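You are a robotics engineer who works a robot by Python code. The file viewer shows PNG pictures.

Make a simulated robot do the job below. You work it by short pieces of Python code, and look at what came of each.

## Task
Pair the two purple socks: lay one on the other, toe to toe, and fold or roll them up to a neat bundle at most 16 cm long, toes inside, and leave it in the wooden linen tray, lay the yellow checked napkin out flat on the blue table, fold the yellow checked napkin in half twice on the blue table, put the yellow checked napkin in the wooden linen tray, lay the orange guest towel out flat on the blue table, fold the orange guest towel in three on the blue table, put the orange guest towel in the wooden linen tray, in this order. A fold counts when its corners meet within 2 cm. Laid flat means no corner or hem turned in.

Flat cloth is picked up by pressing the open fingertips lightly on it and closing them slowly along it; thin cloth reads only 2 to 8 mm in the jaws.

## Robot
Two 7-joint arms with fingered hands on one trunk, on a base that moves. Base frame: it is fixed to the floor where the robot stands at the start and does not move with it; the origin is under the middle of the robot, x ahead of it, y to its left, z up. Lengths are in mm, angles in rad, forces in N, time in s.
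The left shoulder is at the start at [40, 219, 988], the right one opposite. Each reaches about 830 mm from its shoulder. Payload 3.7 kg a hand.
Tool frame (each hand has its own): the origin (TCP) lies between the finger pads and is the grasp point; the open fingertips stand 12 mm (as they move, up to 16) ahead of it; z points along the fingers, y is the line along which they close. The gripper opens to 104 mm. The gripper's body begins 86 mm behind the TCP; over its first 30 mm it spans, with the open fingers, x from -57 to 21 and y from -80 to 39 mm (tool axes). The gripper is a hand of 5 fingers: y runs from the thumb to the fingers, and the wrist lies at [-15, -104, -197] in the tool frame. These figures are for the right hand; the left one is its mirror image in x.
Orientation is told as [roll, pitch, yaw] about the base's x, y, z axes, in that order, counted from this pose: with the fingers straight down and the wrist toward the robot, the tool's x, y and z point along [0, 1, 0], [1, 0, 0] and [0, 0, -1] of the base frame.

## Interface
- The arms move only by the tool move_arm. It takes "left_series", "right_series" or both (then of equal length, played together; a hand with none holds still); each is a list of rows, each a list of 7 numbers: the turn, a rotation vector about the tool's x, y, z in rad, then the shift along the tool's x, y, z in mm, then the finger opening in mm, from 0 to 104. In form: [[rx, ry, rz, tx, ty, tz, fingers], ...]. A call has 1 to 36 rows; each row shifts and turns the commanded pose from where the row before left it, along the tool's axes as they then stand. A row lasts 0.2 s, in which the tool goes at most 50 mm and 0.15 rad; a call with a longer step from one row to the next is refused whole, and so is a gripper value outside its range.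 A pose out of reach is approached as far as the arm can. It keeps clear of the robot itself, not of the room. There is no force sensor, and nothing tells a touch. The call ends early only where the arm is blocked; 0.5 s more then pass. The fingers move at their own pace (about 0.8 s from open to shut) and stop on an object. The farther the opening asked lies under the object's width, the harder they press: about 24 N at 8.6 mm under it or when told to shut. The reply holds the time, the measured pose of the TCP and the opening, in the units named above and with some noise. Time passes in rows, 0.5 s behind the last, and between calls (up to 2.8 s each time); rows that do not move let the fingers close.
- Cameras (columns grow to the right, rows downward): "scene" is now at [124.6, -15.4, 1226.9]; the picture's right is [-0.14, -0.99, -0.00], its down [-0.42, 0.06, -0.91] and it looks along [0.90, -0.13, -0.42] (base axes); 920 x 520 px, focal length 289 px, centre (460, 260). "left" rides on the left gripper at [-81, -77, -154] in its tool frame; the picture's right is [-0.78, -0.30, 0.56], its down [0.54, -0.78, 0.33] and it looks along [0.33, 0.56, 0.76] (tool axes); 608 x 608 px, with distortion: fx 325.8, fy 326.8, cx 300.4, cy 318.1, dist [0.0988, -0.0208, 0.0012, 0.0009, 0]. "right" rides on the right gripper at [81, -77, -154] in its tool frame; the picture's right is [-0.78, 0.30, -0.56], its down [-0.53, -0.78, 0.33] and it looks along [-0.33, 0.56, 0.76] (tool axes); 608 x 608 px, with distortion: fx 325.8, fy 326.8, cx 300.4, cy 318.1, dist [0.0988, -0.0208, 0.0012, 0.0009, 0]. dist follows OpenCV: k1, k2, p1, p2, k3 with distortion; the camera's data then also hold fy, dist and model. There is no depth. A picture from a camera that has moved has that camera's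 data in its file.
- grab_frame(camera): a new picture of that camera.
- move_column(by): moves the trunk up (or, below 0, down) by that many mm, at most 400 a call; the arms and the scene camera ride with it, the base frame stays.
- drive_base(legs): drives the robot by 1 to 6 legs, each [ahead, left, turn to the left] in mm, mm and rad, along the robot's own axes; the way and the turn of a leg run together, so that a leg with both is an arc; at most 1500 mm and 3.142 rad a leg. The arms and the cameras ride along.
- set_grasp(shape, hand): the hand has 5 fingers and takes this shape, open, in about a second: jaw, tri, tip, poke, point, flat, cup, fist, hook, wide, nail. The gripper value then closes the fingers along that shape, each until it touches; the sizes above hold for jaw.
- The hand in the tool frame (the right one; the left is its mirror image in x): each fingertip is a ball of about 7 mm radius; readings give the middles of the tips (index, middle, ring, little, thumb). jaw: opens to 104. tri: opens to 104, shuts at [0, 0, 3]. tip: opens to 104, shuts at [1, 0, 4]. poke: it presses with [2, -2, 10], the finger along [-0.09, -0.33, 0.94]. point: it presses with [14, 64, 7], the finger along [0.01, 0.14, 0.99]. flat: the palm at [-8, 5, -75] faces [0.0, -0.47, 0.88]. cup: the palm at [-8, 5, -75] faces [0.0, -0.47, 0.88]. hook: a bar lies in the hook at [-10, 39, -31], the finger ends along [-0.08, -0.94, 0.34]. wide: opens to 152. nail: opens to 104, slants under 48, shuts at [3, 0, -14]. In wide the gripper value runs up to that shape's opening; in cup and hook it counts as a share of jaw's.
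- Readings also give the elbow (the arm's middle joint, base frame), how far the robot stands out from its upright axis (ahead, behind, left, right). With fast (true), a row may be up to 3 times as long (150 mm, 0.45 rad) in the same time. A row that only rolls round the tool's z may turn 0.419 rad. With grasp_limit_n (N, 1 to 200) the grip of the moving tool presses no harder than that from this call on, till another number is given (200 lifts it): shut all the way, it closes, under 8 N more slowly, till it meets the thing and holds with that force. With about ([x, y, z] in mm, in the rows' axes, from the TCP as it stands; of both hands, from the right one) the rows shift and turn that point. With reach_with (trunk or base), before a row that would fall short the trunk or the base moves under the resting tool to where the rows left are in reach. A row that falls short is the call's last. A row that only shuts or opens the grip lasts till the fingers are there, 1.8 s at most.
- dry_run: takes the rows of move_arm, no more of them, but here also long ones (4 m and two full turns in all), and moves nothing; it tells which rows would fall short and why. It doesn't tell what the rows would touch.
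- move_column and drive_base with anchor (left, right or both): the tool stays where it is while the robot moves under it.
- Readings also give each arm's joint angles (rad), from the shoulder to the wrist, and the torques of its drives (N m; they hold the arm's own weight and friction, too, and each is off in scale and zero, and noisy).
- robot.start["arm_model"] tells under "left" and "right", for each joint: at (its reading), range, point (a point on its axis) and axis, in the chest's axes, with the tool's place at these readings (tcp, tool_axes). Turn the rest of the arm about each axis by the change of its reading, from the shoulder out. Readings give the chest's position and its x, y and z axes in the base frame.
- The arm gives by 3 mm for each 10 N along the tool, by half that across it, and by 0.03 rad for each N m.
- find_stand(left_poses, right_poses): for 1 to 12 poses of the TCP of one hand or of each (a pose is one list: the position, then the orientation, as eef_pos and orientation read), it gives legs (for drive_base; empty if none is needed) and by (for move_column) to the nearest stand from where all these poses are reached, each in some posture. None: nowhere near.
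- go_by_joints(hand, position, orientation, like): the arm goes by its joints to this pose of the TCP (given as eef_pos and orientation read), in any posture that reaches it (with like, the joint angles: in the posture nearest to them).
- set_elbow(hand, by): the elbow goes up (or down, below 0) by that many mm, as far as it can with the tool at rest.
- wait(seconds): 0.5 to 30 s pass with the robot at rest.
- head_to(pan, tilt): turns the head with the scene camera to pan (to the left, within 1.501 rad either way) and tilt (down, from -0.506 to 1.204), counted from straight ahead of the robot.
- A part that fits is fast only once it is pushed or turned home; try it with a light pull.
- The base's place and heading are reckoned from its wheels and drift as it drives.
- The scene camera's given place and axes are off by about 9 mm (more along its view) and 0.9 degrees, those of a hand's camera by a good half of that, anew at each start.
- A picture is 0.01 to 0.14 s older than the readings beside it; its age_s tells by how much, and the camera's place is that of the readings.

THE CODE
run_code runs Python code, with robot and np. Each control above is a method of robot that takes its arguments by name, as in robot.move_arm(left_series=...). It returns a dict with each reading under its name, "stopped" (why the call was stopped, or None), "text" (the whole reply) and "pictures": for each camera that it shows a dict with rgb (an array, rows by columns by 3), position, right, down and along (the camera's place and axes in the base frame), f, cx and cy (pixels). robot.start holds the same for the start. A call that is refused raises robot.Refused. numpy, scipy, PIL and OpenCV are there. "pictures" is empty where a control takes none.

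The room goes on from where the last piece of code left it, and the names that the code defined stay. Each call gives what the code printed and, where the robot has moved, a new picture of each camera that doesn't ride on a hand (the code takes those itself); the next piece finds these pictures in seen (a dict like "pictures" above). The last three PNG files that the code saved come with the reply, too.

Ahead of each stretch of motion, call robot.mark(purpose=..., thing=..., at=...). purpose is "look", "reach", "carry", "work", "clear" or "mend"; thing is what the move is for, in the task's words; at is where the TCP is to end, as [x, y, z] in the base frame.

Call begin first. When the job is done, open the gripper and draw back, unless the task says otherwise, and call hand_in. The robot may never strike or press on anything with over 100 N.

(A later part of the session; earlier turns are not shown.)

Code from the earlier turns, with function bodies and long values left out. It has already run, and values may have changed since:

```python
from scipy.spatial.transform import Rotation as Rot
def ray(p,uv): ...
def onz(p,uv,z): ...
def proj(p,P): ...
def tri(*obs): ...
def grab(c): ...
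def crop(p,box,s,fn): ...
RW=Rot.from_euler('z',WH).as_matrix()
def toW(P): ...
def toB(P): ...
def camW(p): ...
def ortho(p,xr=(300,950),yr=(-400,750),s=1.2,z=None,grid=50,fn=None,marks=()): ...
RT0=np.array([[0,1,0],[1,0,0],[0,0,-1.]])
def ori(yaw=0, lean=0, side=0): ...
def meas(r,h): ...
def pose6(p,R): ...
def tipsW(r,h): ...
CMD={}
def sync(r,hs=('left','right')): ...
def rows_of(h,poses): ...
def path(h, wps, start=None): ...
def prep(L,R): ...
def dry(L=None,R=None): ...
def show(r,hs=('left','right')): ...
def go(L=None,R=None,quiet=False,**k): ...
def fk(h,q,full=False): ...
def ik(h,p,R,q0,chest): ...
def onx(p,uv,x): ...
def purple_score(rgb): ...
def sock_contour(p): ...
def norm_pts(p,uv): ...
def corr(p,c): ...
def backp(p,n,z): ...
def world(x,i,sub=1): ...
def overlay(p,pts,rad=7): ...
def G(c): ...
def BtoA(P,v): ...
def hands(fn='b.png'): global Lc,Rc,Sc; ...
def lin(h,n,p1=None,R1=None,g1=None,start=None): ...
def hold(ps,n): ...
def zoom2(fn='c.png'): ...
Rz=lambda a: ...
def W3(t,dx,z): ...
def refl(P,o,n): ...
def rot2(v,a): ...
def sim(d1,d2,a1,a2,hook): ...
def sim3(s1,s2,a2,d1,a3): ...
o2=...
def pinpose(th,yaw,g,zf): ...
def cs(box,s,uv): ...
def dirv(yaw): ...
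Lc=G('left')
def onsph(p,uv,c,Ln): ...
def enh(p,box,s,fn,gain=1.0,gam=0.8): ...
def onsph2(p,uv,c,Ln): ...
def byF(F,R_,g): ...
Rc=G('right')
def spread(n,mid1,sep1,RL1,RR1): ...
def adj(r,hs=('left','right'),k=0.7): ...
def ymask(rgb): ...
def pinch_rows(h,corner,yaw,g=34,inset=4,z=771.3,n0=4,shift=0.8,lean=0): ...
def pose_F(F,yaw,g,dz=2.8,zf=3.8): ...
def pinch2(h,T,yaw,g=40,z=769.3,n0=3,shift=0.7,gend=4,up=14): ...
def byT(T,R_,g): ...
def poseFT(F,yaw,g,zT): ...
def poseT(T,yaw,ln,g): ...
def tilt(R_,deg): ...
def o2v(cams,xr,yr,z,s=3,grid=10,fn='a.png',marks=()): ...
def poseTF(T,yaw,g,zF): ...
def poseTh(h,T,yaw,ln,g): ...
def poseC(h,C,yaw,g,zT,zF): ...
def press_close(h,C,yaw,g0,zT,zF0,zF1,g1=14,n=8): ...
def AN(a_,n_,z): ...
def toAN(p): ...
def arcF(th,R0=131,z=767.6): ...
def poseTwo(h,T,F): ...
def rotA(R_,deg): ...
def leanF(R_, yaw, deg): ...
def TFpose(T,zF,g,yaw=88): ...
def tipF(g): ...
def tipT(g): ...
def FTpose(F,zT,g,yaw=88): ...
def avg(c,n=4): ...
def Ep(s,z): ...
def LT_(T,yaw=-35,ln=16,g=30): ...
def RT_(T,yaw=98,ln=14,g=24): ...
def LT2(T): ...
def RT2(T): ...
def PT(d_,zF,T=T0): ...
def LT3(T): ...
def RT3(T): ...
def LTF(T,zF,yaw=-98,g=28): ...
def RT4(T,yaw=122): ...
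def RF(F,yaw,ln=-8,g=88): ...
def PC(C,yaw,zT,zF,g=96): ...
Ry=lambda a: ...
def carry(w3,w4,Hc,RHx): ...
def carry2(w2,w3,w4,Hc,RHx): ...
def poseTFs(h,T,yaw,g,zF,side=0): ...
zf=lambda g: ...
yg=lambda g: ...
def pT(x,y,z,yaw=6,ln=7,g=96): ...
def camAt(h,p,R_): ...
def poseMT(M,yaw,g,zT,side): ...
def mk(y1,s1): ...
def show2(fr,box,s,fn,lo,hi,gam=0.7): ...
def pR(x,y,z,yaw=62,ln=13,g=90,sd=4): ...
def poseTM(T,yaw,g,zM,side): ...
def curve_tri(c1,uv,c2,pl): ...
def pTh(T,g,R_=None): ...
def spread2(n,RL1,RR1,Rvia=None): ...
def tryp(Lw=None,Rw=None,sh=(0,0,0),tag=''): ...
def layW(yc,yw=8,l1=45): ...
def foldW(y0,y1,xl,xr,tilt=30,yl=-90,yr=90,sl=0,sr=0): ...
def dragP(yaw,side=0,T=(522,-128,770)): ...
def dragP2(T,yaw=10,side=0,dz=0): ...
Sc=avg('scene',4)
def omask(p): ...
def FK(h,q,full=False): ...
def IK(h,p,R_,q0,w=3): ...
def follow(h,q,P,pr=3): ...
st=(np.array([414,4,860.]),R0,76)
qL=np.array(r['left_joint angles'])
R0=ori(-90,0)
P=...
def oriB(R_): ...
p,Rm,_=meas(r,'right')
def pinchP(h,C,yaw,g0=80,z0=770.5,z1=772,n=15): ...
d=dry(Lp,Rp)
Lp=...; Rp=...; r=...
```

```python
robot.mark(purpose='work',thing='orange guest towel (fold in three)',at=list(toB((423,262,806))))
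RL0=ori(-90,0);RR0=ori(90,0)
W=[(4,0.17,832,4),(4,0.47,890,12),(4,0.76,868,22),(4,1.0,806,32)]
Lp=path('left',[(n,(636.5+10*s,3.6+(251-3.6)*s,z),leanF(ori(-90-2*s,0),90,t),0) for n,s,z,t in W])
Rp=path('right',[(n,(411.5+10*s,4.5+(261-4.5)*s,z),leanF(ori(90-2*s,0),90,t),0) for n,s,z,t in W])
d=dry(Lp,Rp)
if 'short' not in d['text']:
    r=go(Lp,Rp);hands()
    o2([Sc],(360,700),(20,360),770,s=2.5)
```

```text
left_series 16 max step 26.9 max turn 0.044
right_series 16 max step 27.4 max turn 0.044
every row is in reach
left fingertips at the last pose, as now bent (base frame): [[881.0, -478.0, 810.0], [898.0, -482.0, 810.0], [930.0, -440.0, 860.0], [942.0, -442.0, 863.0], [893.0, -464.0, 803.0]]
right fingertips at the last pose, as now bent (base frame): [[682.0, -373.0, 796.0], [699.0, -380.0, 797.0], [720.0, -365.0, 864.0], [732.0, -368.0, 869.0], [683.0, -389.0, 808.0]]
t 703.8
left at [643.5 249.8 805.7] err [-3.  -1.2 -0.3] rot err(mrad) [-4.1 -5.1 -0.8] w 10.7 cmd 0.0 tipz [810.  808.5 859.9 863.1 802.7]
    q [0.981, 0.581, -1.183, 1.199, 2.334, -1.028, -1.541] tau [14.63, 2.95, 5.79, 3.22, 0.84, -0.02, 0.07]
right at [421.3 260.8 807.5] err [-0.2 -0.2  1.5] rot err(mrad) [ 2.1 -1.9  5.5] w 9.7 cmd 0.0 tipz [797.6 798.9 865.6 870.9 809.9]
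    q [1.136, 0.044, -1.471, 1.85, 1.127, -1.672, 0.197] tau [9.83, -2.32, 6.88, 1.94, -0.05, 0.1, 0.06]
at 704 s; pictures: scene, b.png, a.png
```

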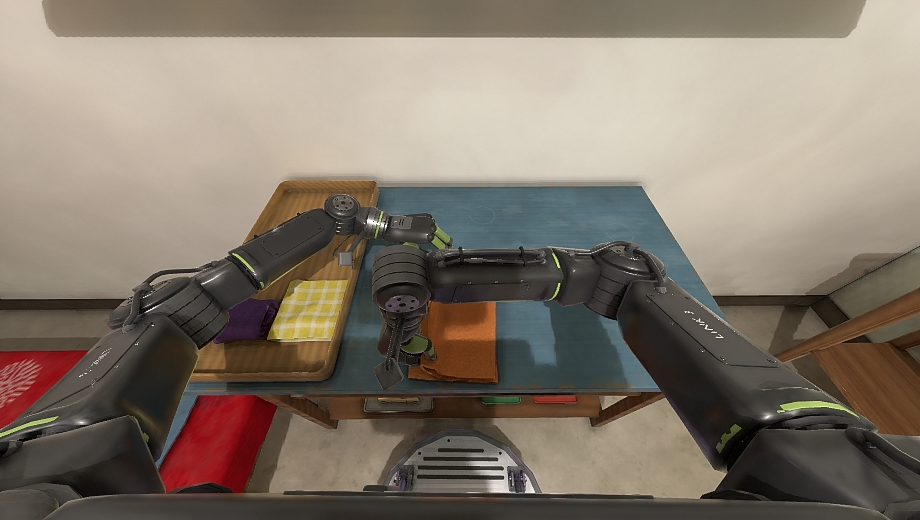

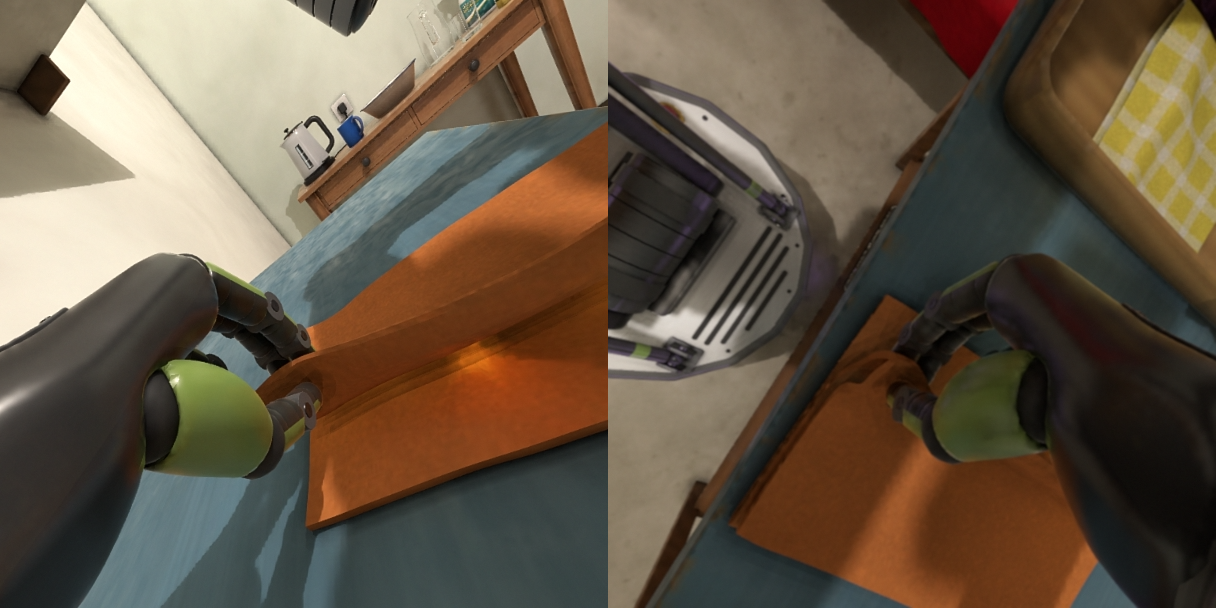

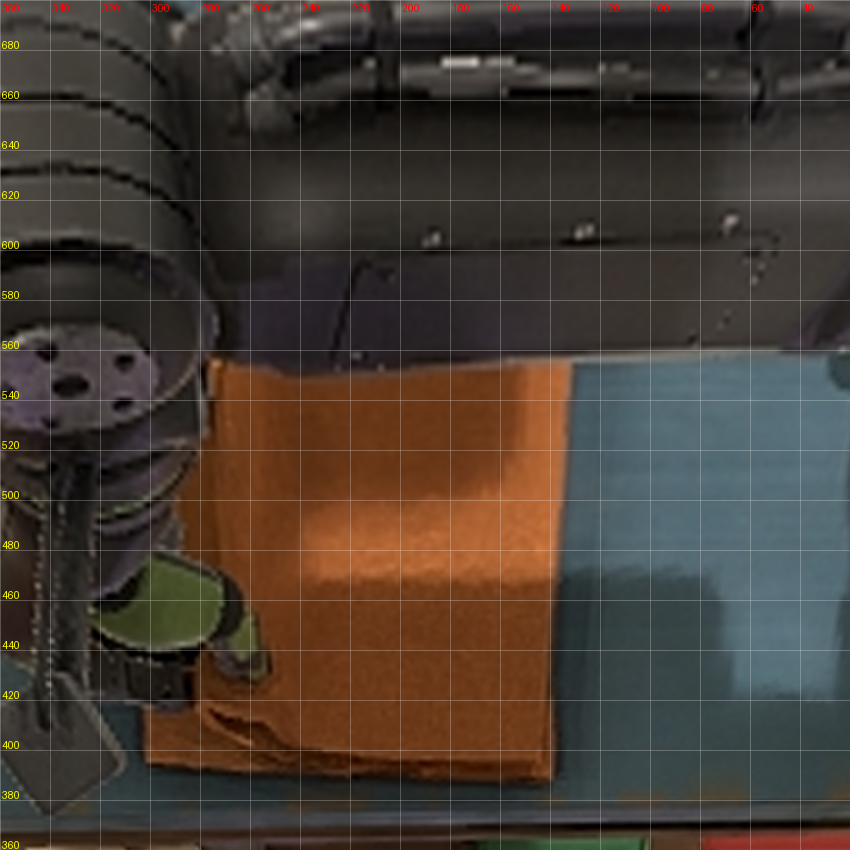

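```python
Sc=avg('scene',4)
enh(Sc,(395,330,515,400),10,'c.png',1.6,0.75)
enh(Rc,(100,270,360,560),4,'d.png',1.9,0.75)
enh(Lc,(230,290,450,550),4,'e.png',1.5,0.75)
print('FL bottom',onz(Lc,(307,526),765),'NL bottom',onz(Rc,(277,295),765))
for h,c in(('left',Lc),('right',Rc)): print(tipsW(r,h)[[0,1,4]].round(1))
```

```text
FL bottom [671.7 288.2 765. ] NL bottom [393.7 299.2 765. ]
[[635.3 235.8 810. ]
 [650.7 236.7 808.5]
 [642.  254.6 802.7]]
[[414.  269.3 797.6]
 [429.7 268.9 798.9]
 [419.7 255.1 809.9]]
at 704 s; pictures: c.png, d.png, e.png
```

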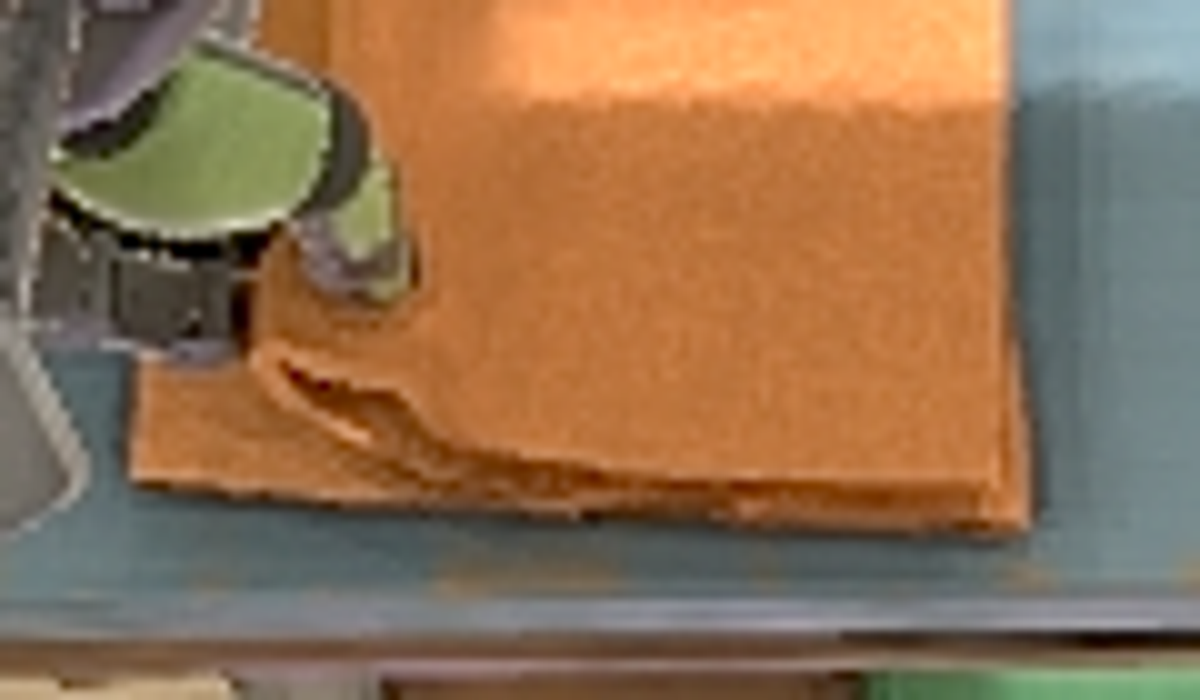

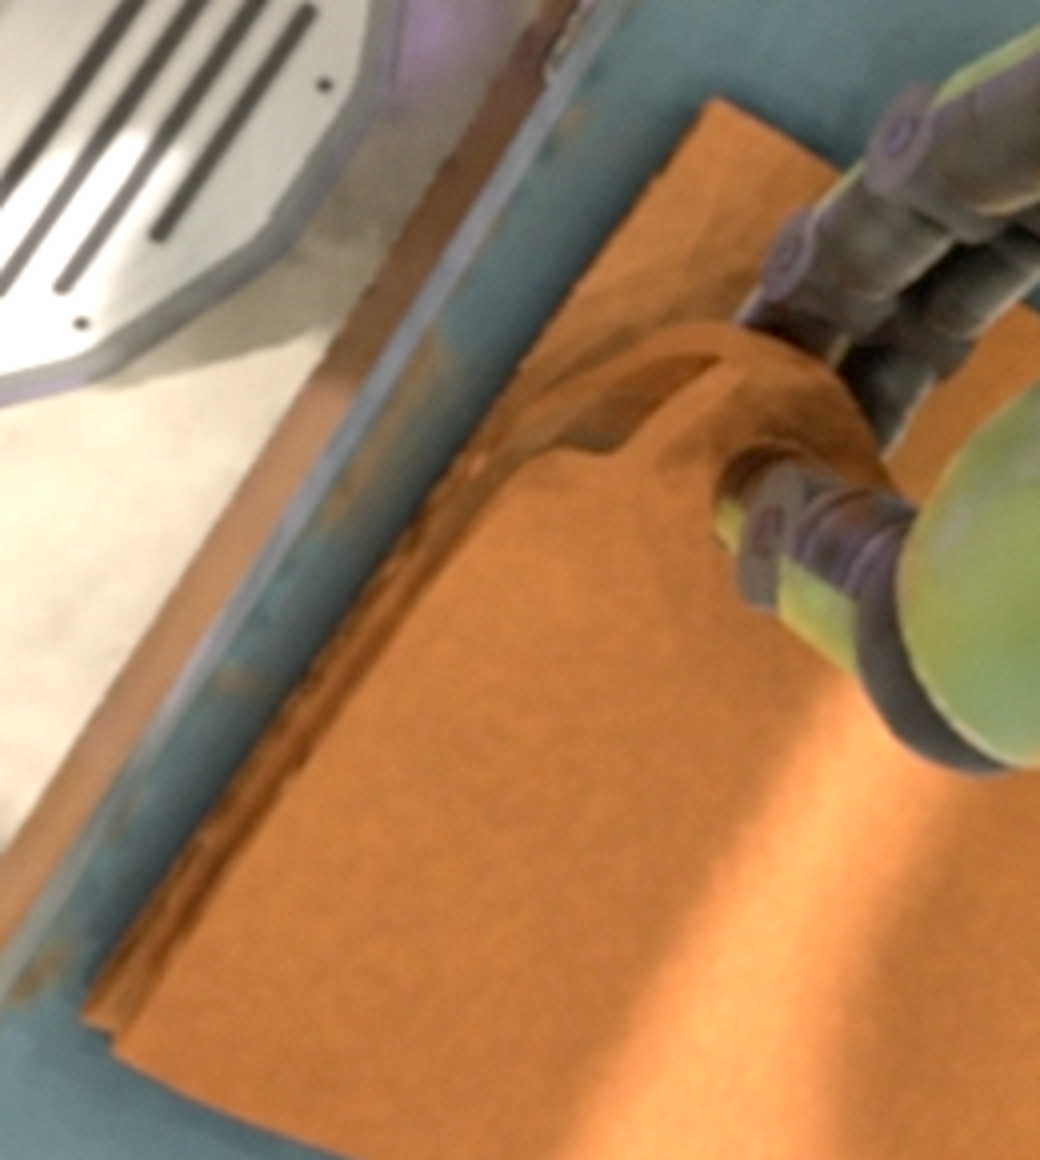

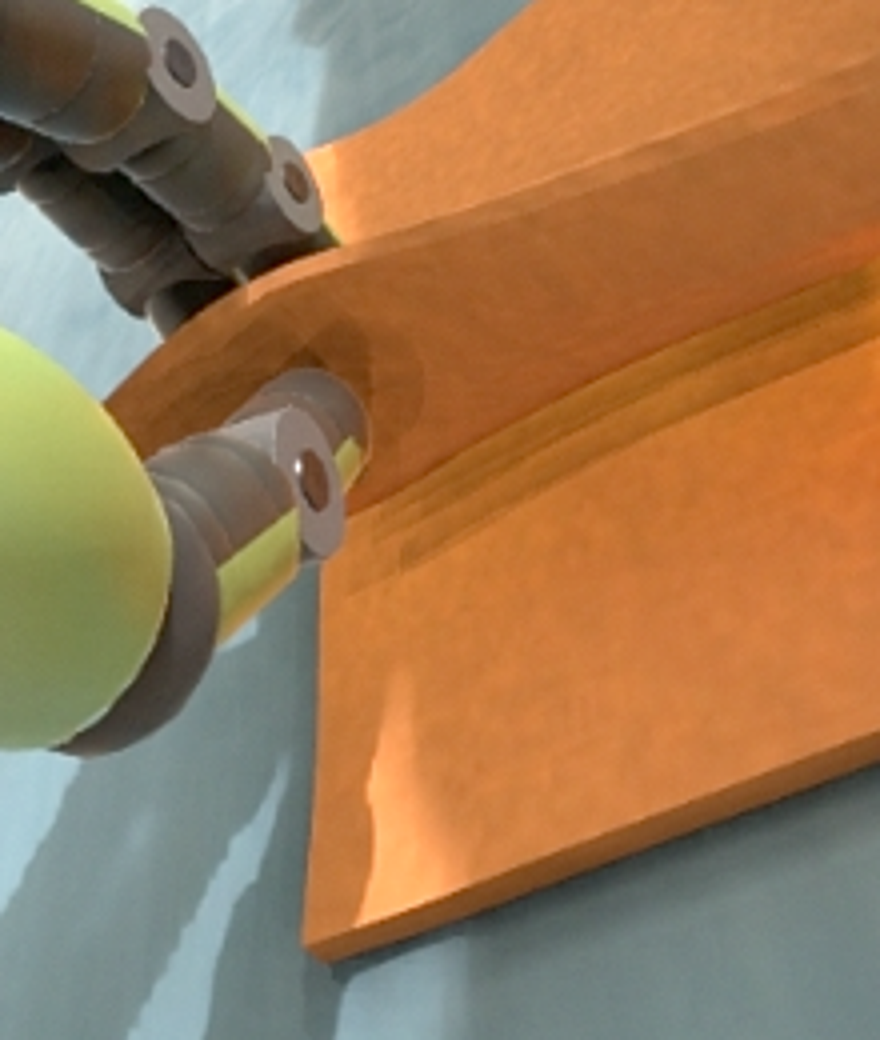

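```python
print(tri((Sc,(420.2,365.5)),(Rc,(283.8,352.5))))
robot.mark(purpose='work',thing='orange guest towel (fold in three)',at=list(toB((421,273,786))))
Lp=path('left',[(4,(646.5,263,781),leanF(ori(-92,0),90,40),0)])
Rp=path('right',[(4,(420.5,273,786),leanF(ori(88,0),90,40),0)])
d=dry(Lp,Rp)
if 'short' not in d['text']:
    r=go(Lp,Rp);hands();Sc=avg('scene',3)
    enh(Sc,(395,330,515,400),10,'c.png',1.6,0.75)
    enh(Rc,(100,270,360,560),4,'d.png',1.9,0.75)
    enh(Lc,(230,290,450,550),4,'e.png',1.5,0.75)
    for h,c in(('left',Lc),('right',Rc)): print(tipsW(r,h)[[0,1,4]].round(1))
```

```text
(array([398. , 273.2, 822. ]), [1.4, 1.4])
left_series 4 max step 8.4 max turn 0.035
right_series 4 max step 7.1 max turn 0.035
every row is in reach
left fingertips at the last pose, as now bent (base frame): [[885.0, -466.0, 787.0], [901.0, -470.0, 786.0], [936.0, -422.0, 830.0], [948.0, -424.0, 832.0], [897.0, -452.0, 778.0]]
right fingertips at the last pose, as now bent (base frame): [[685.0, -365.0, 775.0], [700.0, -371.0, 777.0], [726.0, -346.0, 840.0], [738.0, -348.0, 844.0], [687.0, -379.0, 789.0]]
t 705.2
left at [643.2 263.8 781.2] err [-3.3  0.8  0.2] rot err(mrad) [-1.4 -0.5 -0.2] w 10.7 cmd 0.0 tipz [787.4 785.7 829.5 832.4 777.6]
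    q [0.874, 0.534, -1.084, 1.031, 2.442, -1.147, -1.745] tau [14.72, 2.71, 5.12, 3.26, 0.87, -0.14, 0.14]
right at [419.9 273.4 787.3] err [-0.6  0.4  1.3] rot err(mrad) [2.7 1.6 3.3] w 9.8 cmd 0.0 tipz [776.3 777.6 840.5 845.6 791.3]
    q [1.196, -0.079, -1.595, 1.682, 1.187, -1.669, 0.211] tau [10.05, -2.39, 6.68, 2.35, -0.11, 0.01, 0.08]
[[635.  250.5 787.4]
 [650.4 251.2 785.7]
 [641.7 268.1 777.6]]
[[412.6 280.4 776.3]
 [428.3 280.2 777.6]
 [419.  266.6 791.3]]
at 705 s; pictures: scene, c.png, d.png, e.png
```

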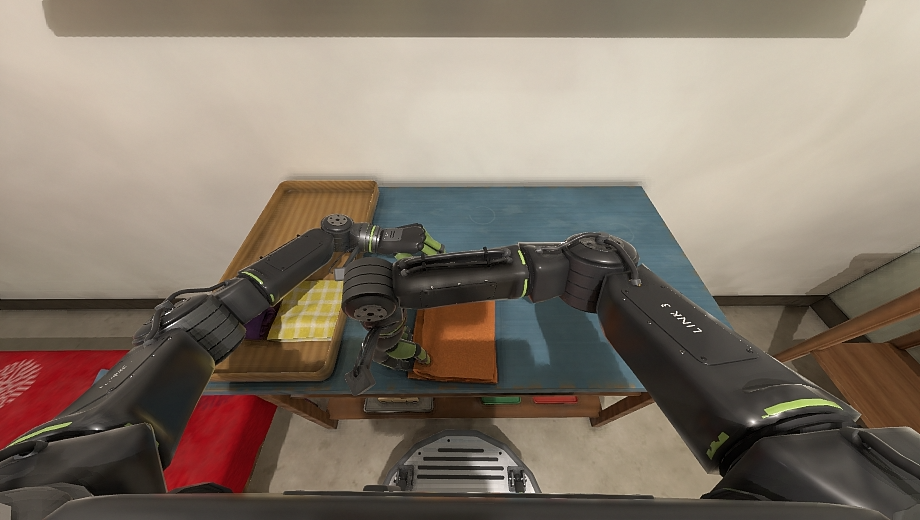

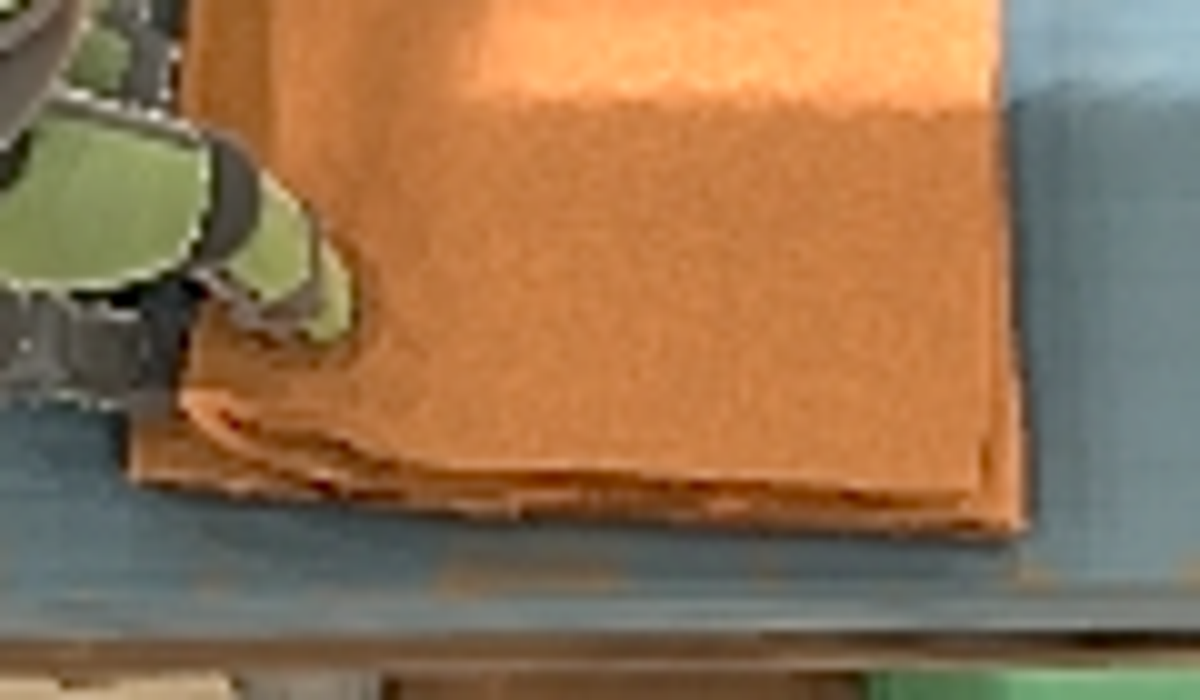

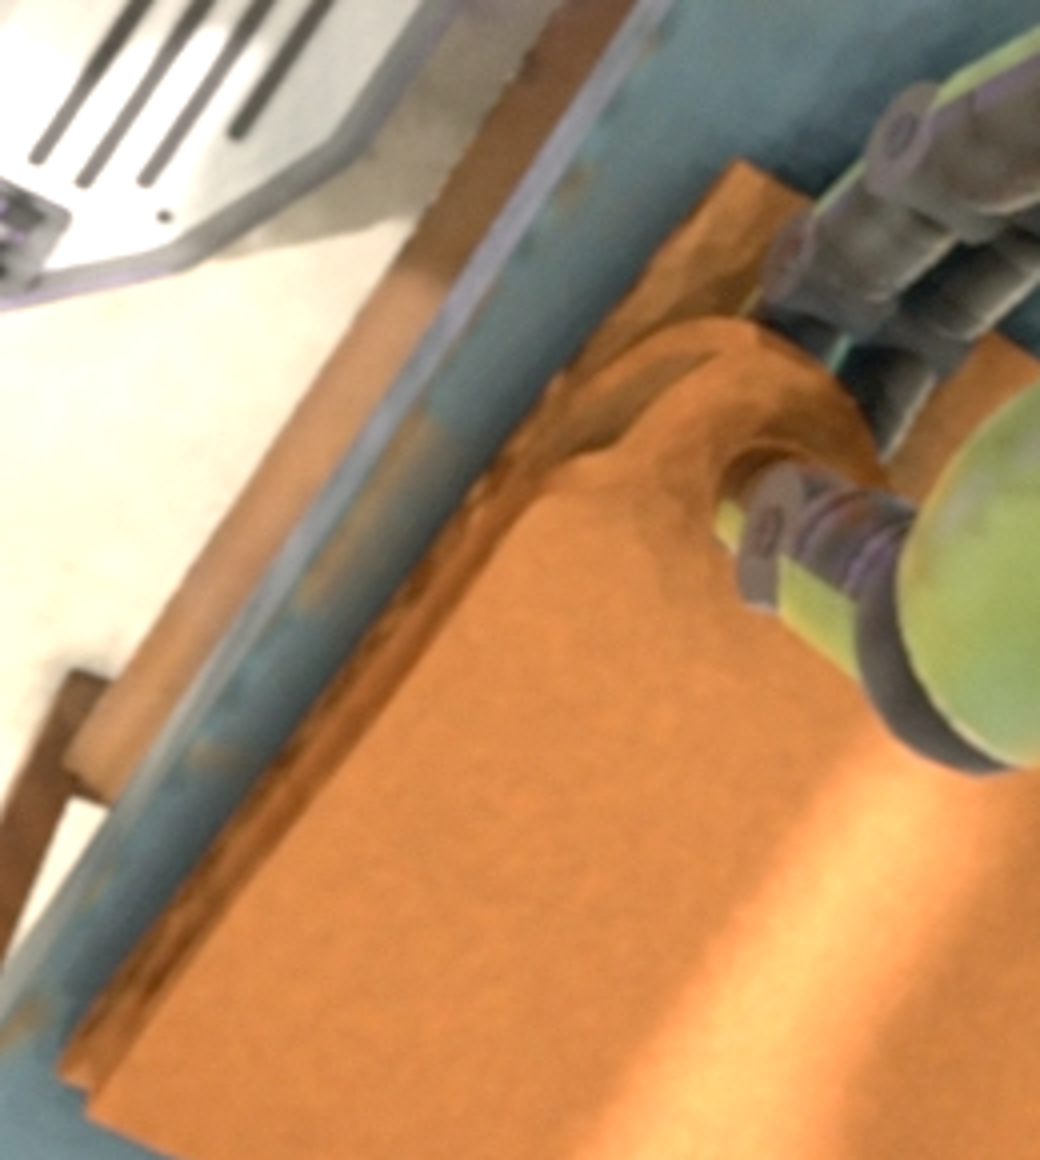

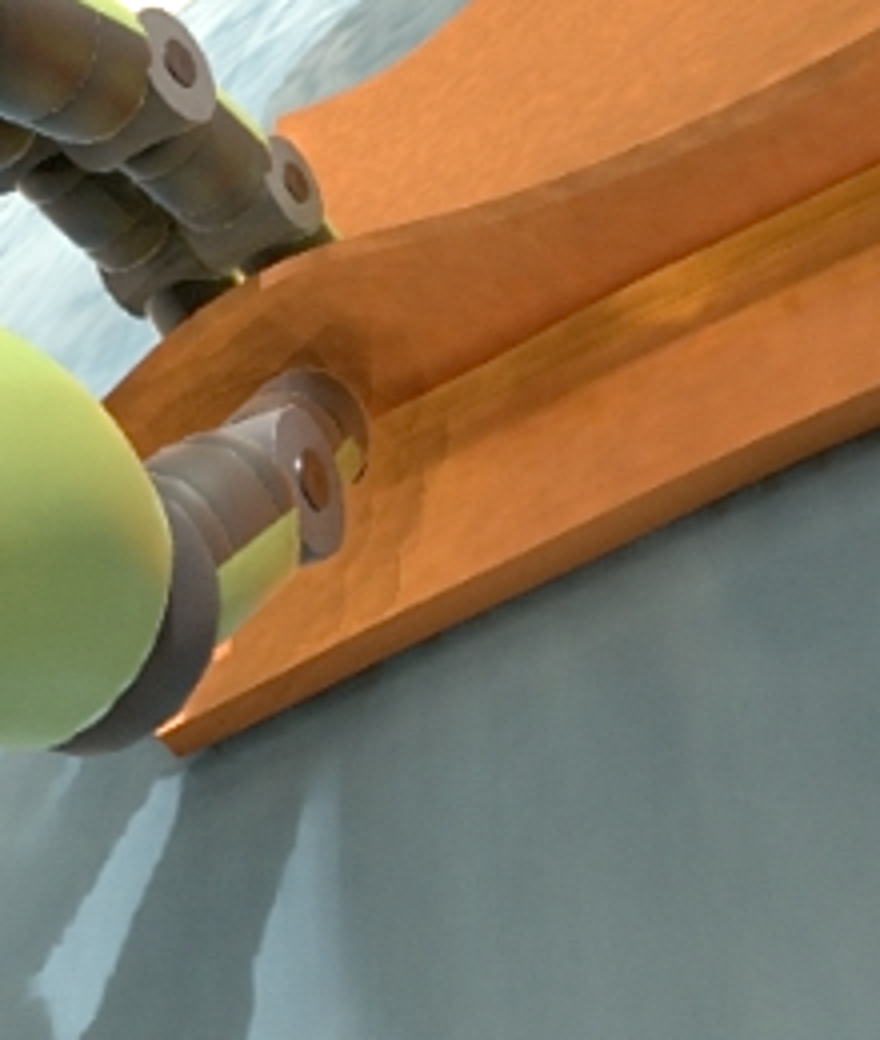

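```python
robot.mark(purpose='clear',thing='orange guest towel',at=list(toB((440,120,890))))
RLt=leanF(ori(-92,0),90,40);RRt=leanF(ori(88,0),90,40)
Lp=path('left',[(3,(646.5,264,789),RLt,36),(4,(647,292,790),RLt,38),(3,(645,312,825),leanF(ori(-88,0),90,34),44),(6,(590,380,900),ori(-55,28),56)])
Rp=path('right',[(3,(420.5,274,794),RRt,36),(4,(421,303,795),RRt,38),(3,(423,318,835),leanF(ori(86,0),90,32),44),(6,(450,190,880),ori(65,-8),64),(5,(490,90,880),ori(45,2),80)])
d=dry(Lp,Rp)
if 'short' not in d['text']:
    r=go(Lp,Rp);hands();Sc=avg('scene',3)
    o2([Sc],(360,700),(80,360),772,s=3)
```

```text
left_series 21 max step 23.6 max turn 0.098
right_series 21 max step 29.5 max turn 0.093
every row is in reach
left fingertips at the last pose, as now bent (base frame): [[879.0, -343.0, 903.0], [894.0, -337.0, 902.0], [898.0, -287.0, 956.0], [909.0, -281.0, 959.0], [880.0, -323.0, 897.0]]
right fingertips at the last pose, as now bent (base frame): [[703.0, -557.0, 876.0], [709.0, -572.0, 877.0], [701.0, -595.0, 946.0], [705.0, -606.0, 950.0], [689.0, -572.0, 879.0]]
t 710.1
left at [587.1 380.1 899.3] err [-2.9  0.1 -0.7] rot err(mrad) [ -6.   -4.2 -10.1] w 55.2 cmd 56.0 tipz [912.5 912.3 945.3 949.7 879.6]
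    q [1.035, 1.299, -1.269, 2.035, 1.979, -0.377, -0.7] tau [9.26, 5.03, 6.93, 2.07, 0.08, 0.74, 0.12]
right at [490.4  89.8 880.4] err [ 0.4 -0.2  0.4] rot err(mrad) [ 0.1 -1.5  4.6] w 79.6 cmd 80.0 tipz [878.4 878.8 936.5 942.4 875.3]
    q [1.079, 1.019, -1.201, 2.426, 0.986, -1.145, 0.613] tau [8.52, 2.22, 5.88, 1.04, -0.48, 0.45, 0.0]
at 710 s; pictures: scene, b.png, a.png
```

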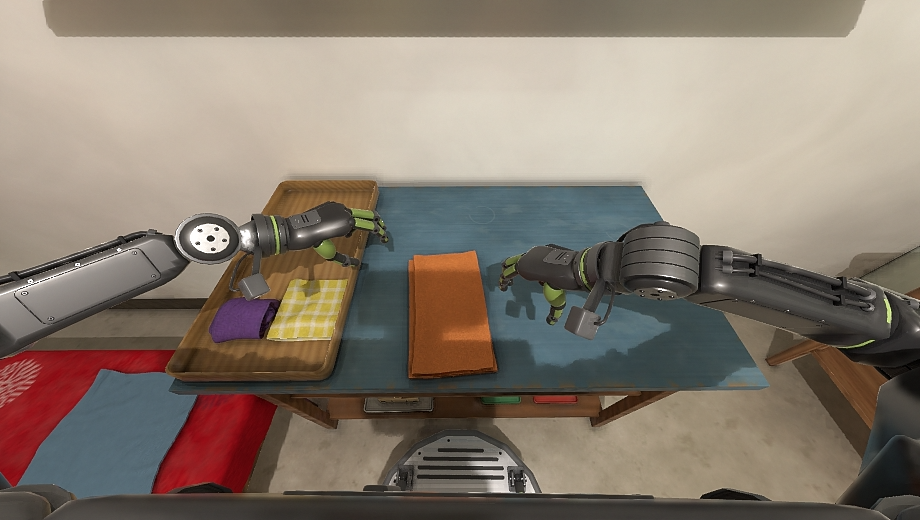

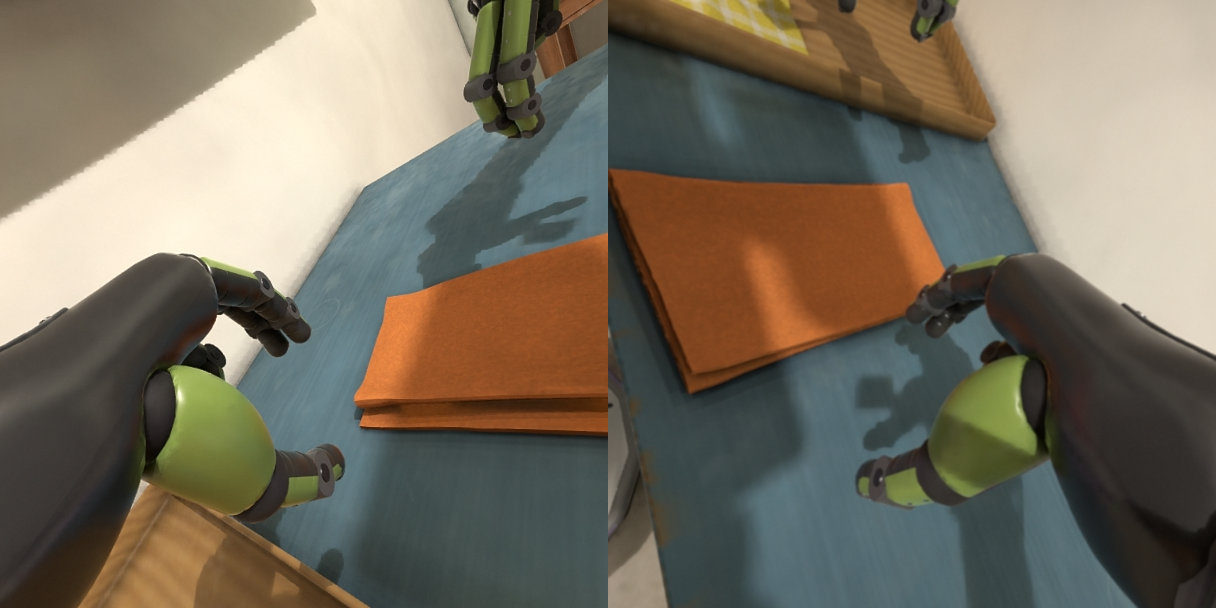

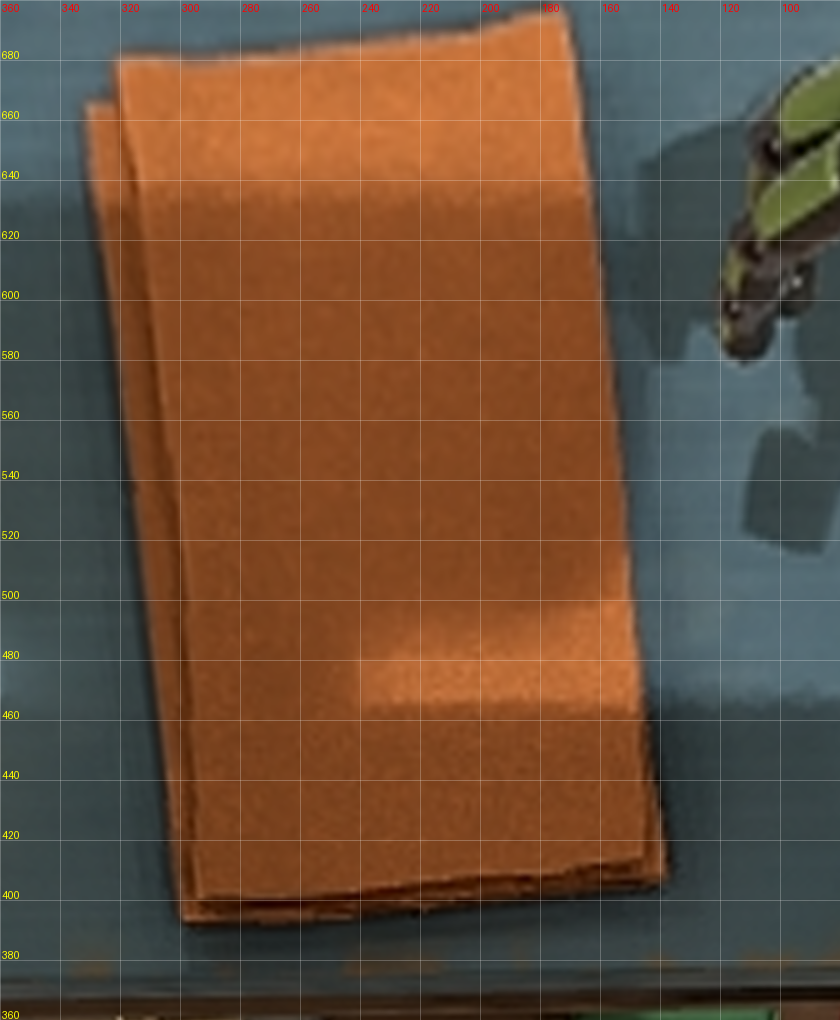

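```python
enh(Sc,(400,240,500,290),12,'c.png',1.3,0.8)
enh(Lc,(340,280,480,450),6,'d.png',1.2,0.8)
enh(Rc,(0,150,350,410),4,'e.png',1.5,0.8)
```

```text
at 710 s; pictures: c.png, d.png, e.png
```

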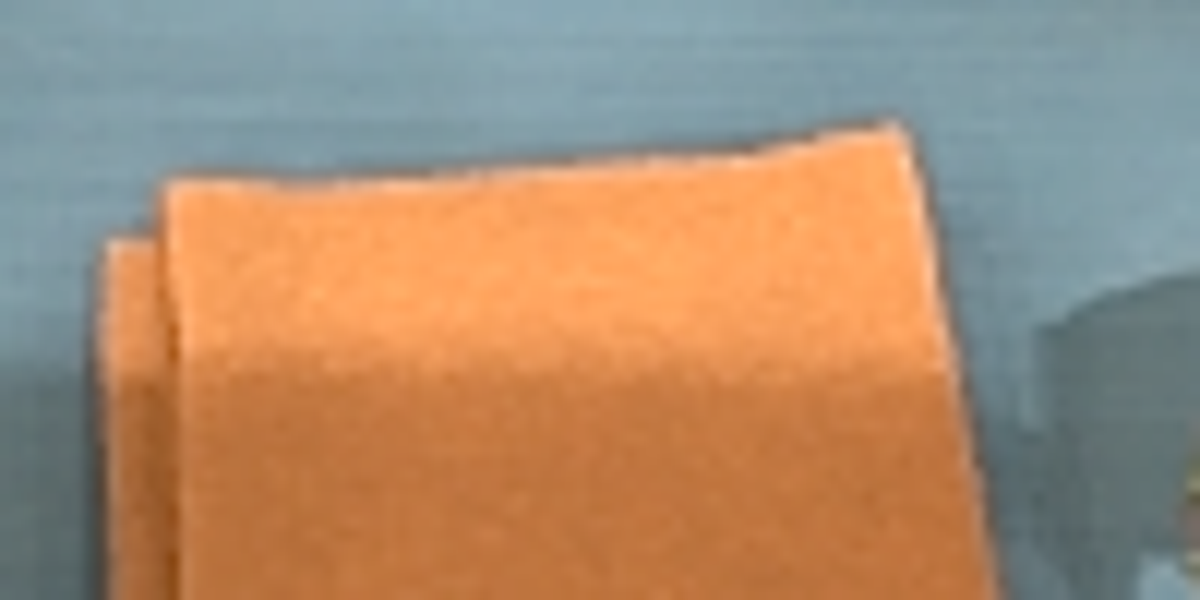

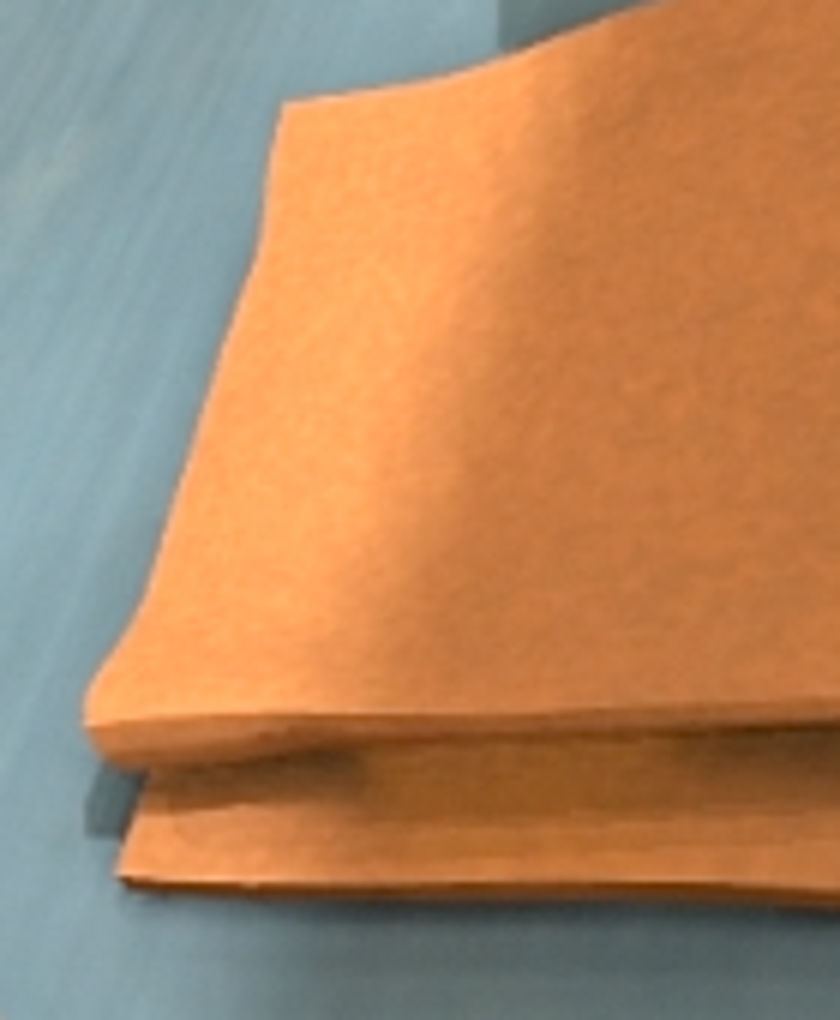

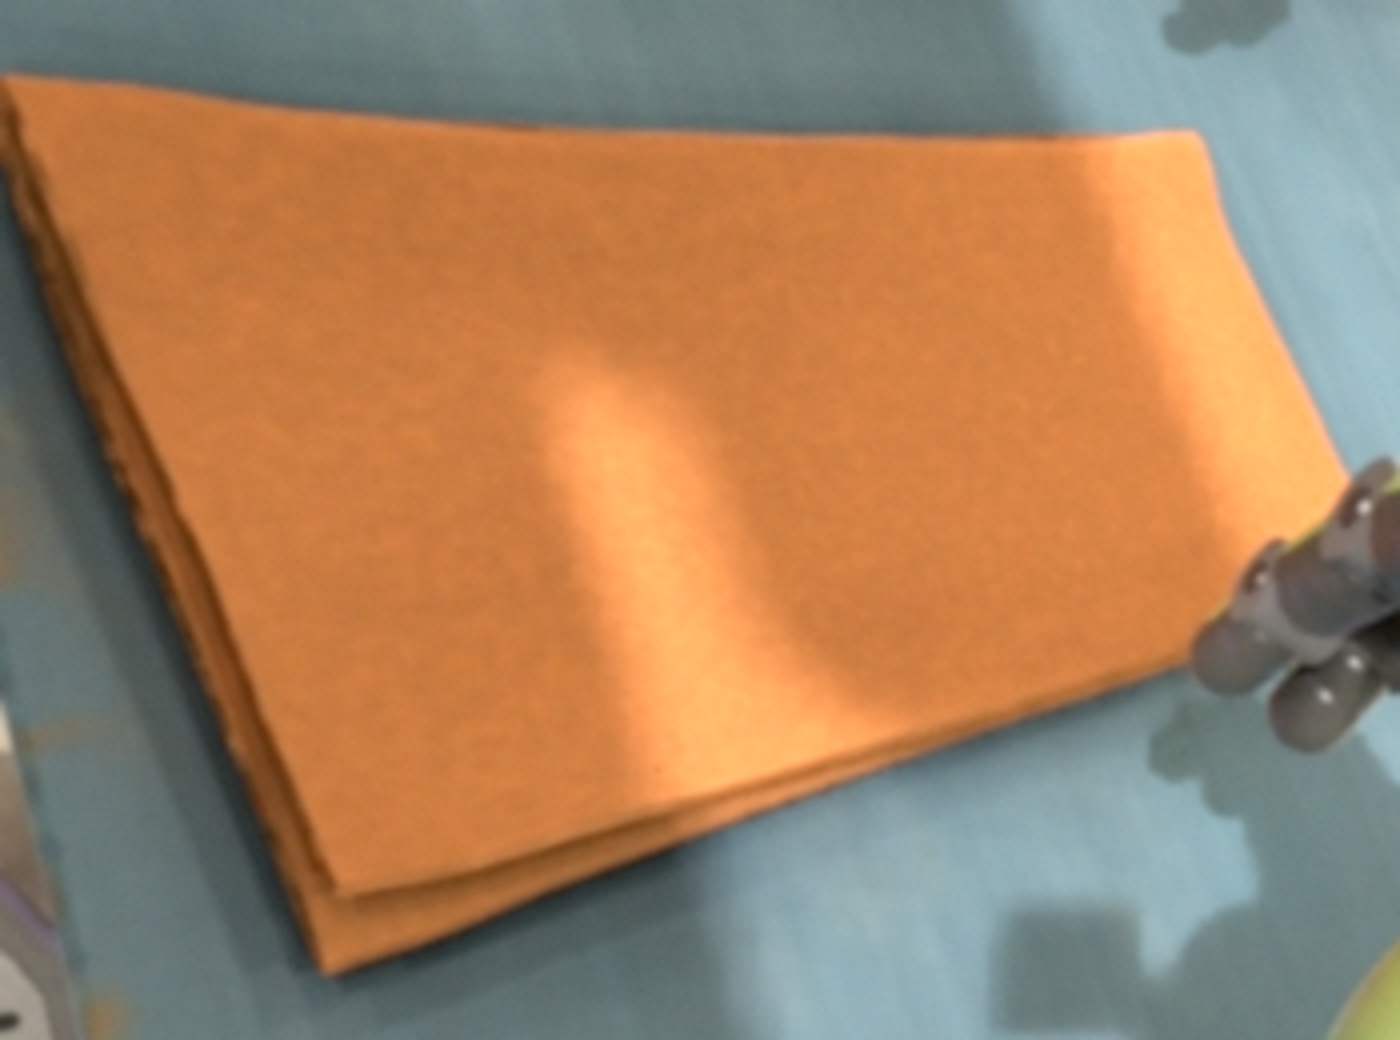

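```python
cS=lambda u,v:cs((400,240,500,290),12,(u,v));cL=lambda u,v:cs((340,280,480,450),6,(u,v));cR=lambda u,v:cs((0,150,350,410),4,(u,v))
print('ridge far top',tri((Sc,cS(166,183)),(Lc,cL(86,718)),(Rc,cR(1198,132))))
print('bottom FL top',tri((Sc,cS(106,240)),(Lc,cL(118,876))))
print('top FR',tri((Sc,cS(903,124)),(Lc,cL(285,102))))
enh(Sc,(400,350,510,390),12,'c.png',1.8,0.7)
```

```text
ridge far top (array([665.3, 315.9, 787.1]), [1.2, 1.7, 0.8])
bottom FL top (array([666.4, 331.1, 766.7]), [1.4, 1.4])
top FR (array([682.4, 171.4, 785.7]), [1.7, 1.7])
at 710 s; pictures: c.png
```

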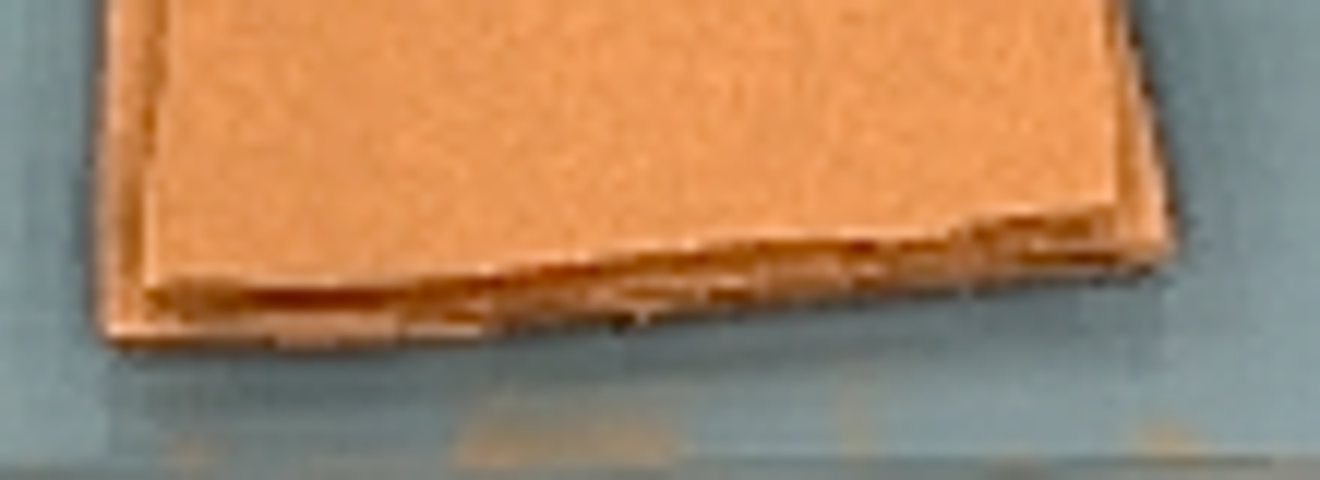

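```python
robot.mark(purpose='mend',thing='orange guest towel (far end of the upper fold)',at=list(toB((642,301,788))))
Lp=path('left',[(6,)+poseTh('left',(640,334,815),-84.5,40,44),(4,)+poseTh('left',(642,326,774.3),-84.5,40,40),(3,)+poseTh('left',(642,314,774.5),-84.5,40,36),(3,)+poseTh('left',(642,304,778),-84.5,40,28)])
d=dry(Lp,None)
if 'short' not in d['text']:
    r=go(Lp,None);hands();print(tipsW(r,'left')[[0,1,4]].round(1))
    enh(Lc,(200,260,460,520),4,'c.png',1.3,0.8)
    o2([Sc],(360,720),(80,380),772,s=2.5)
```

```text
left_series 16 max step 21.8 max turn 0.092
every row is in reach
left fingertips at the last pose, as now bent (base frame): [[889.0, -457.0, 814.0], [906.0, -461.0, 814.0], [938.0, -396.0, 832.0], [950.0, -394.0, 836.0], [910.0, -406.0, 769.0]]
t 714.3
left at [643.  290.  794.5] err [-0.9 -0.1  0.5] rot err(mrad) [-5.5 -4.4 -2. ] w 28.8 cmd 28.0 tipz [804.8 806.2 832.7 836.5 778.4]
    q [0.829, 0.668, -1.066, 1.201, 2.482, -1.018, -1.679] tau [13.05, 4.31, 6.49, 3.21, 0.91, -0.27, 0.02]
[[634.7 271.2 804.8]
 [653.4 272.9 806.2]
 [640.9 303.4 778.4]]
at 714 s; pictures: scene, b.png, c.png, a.png
```

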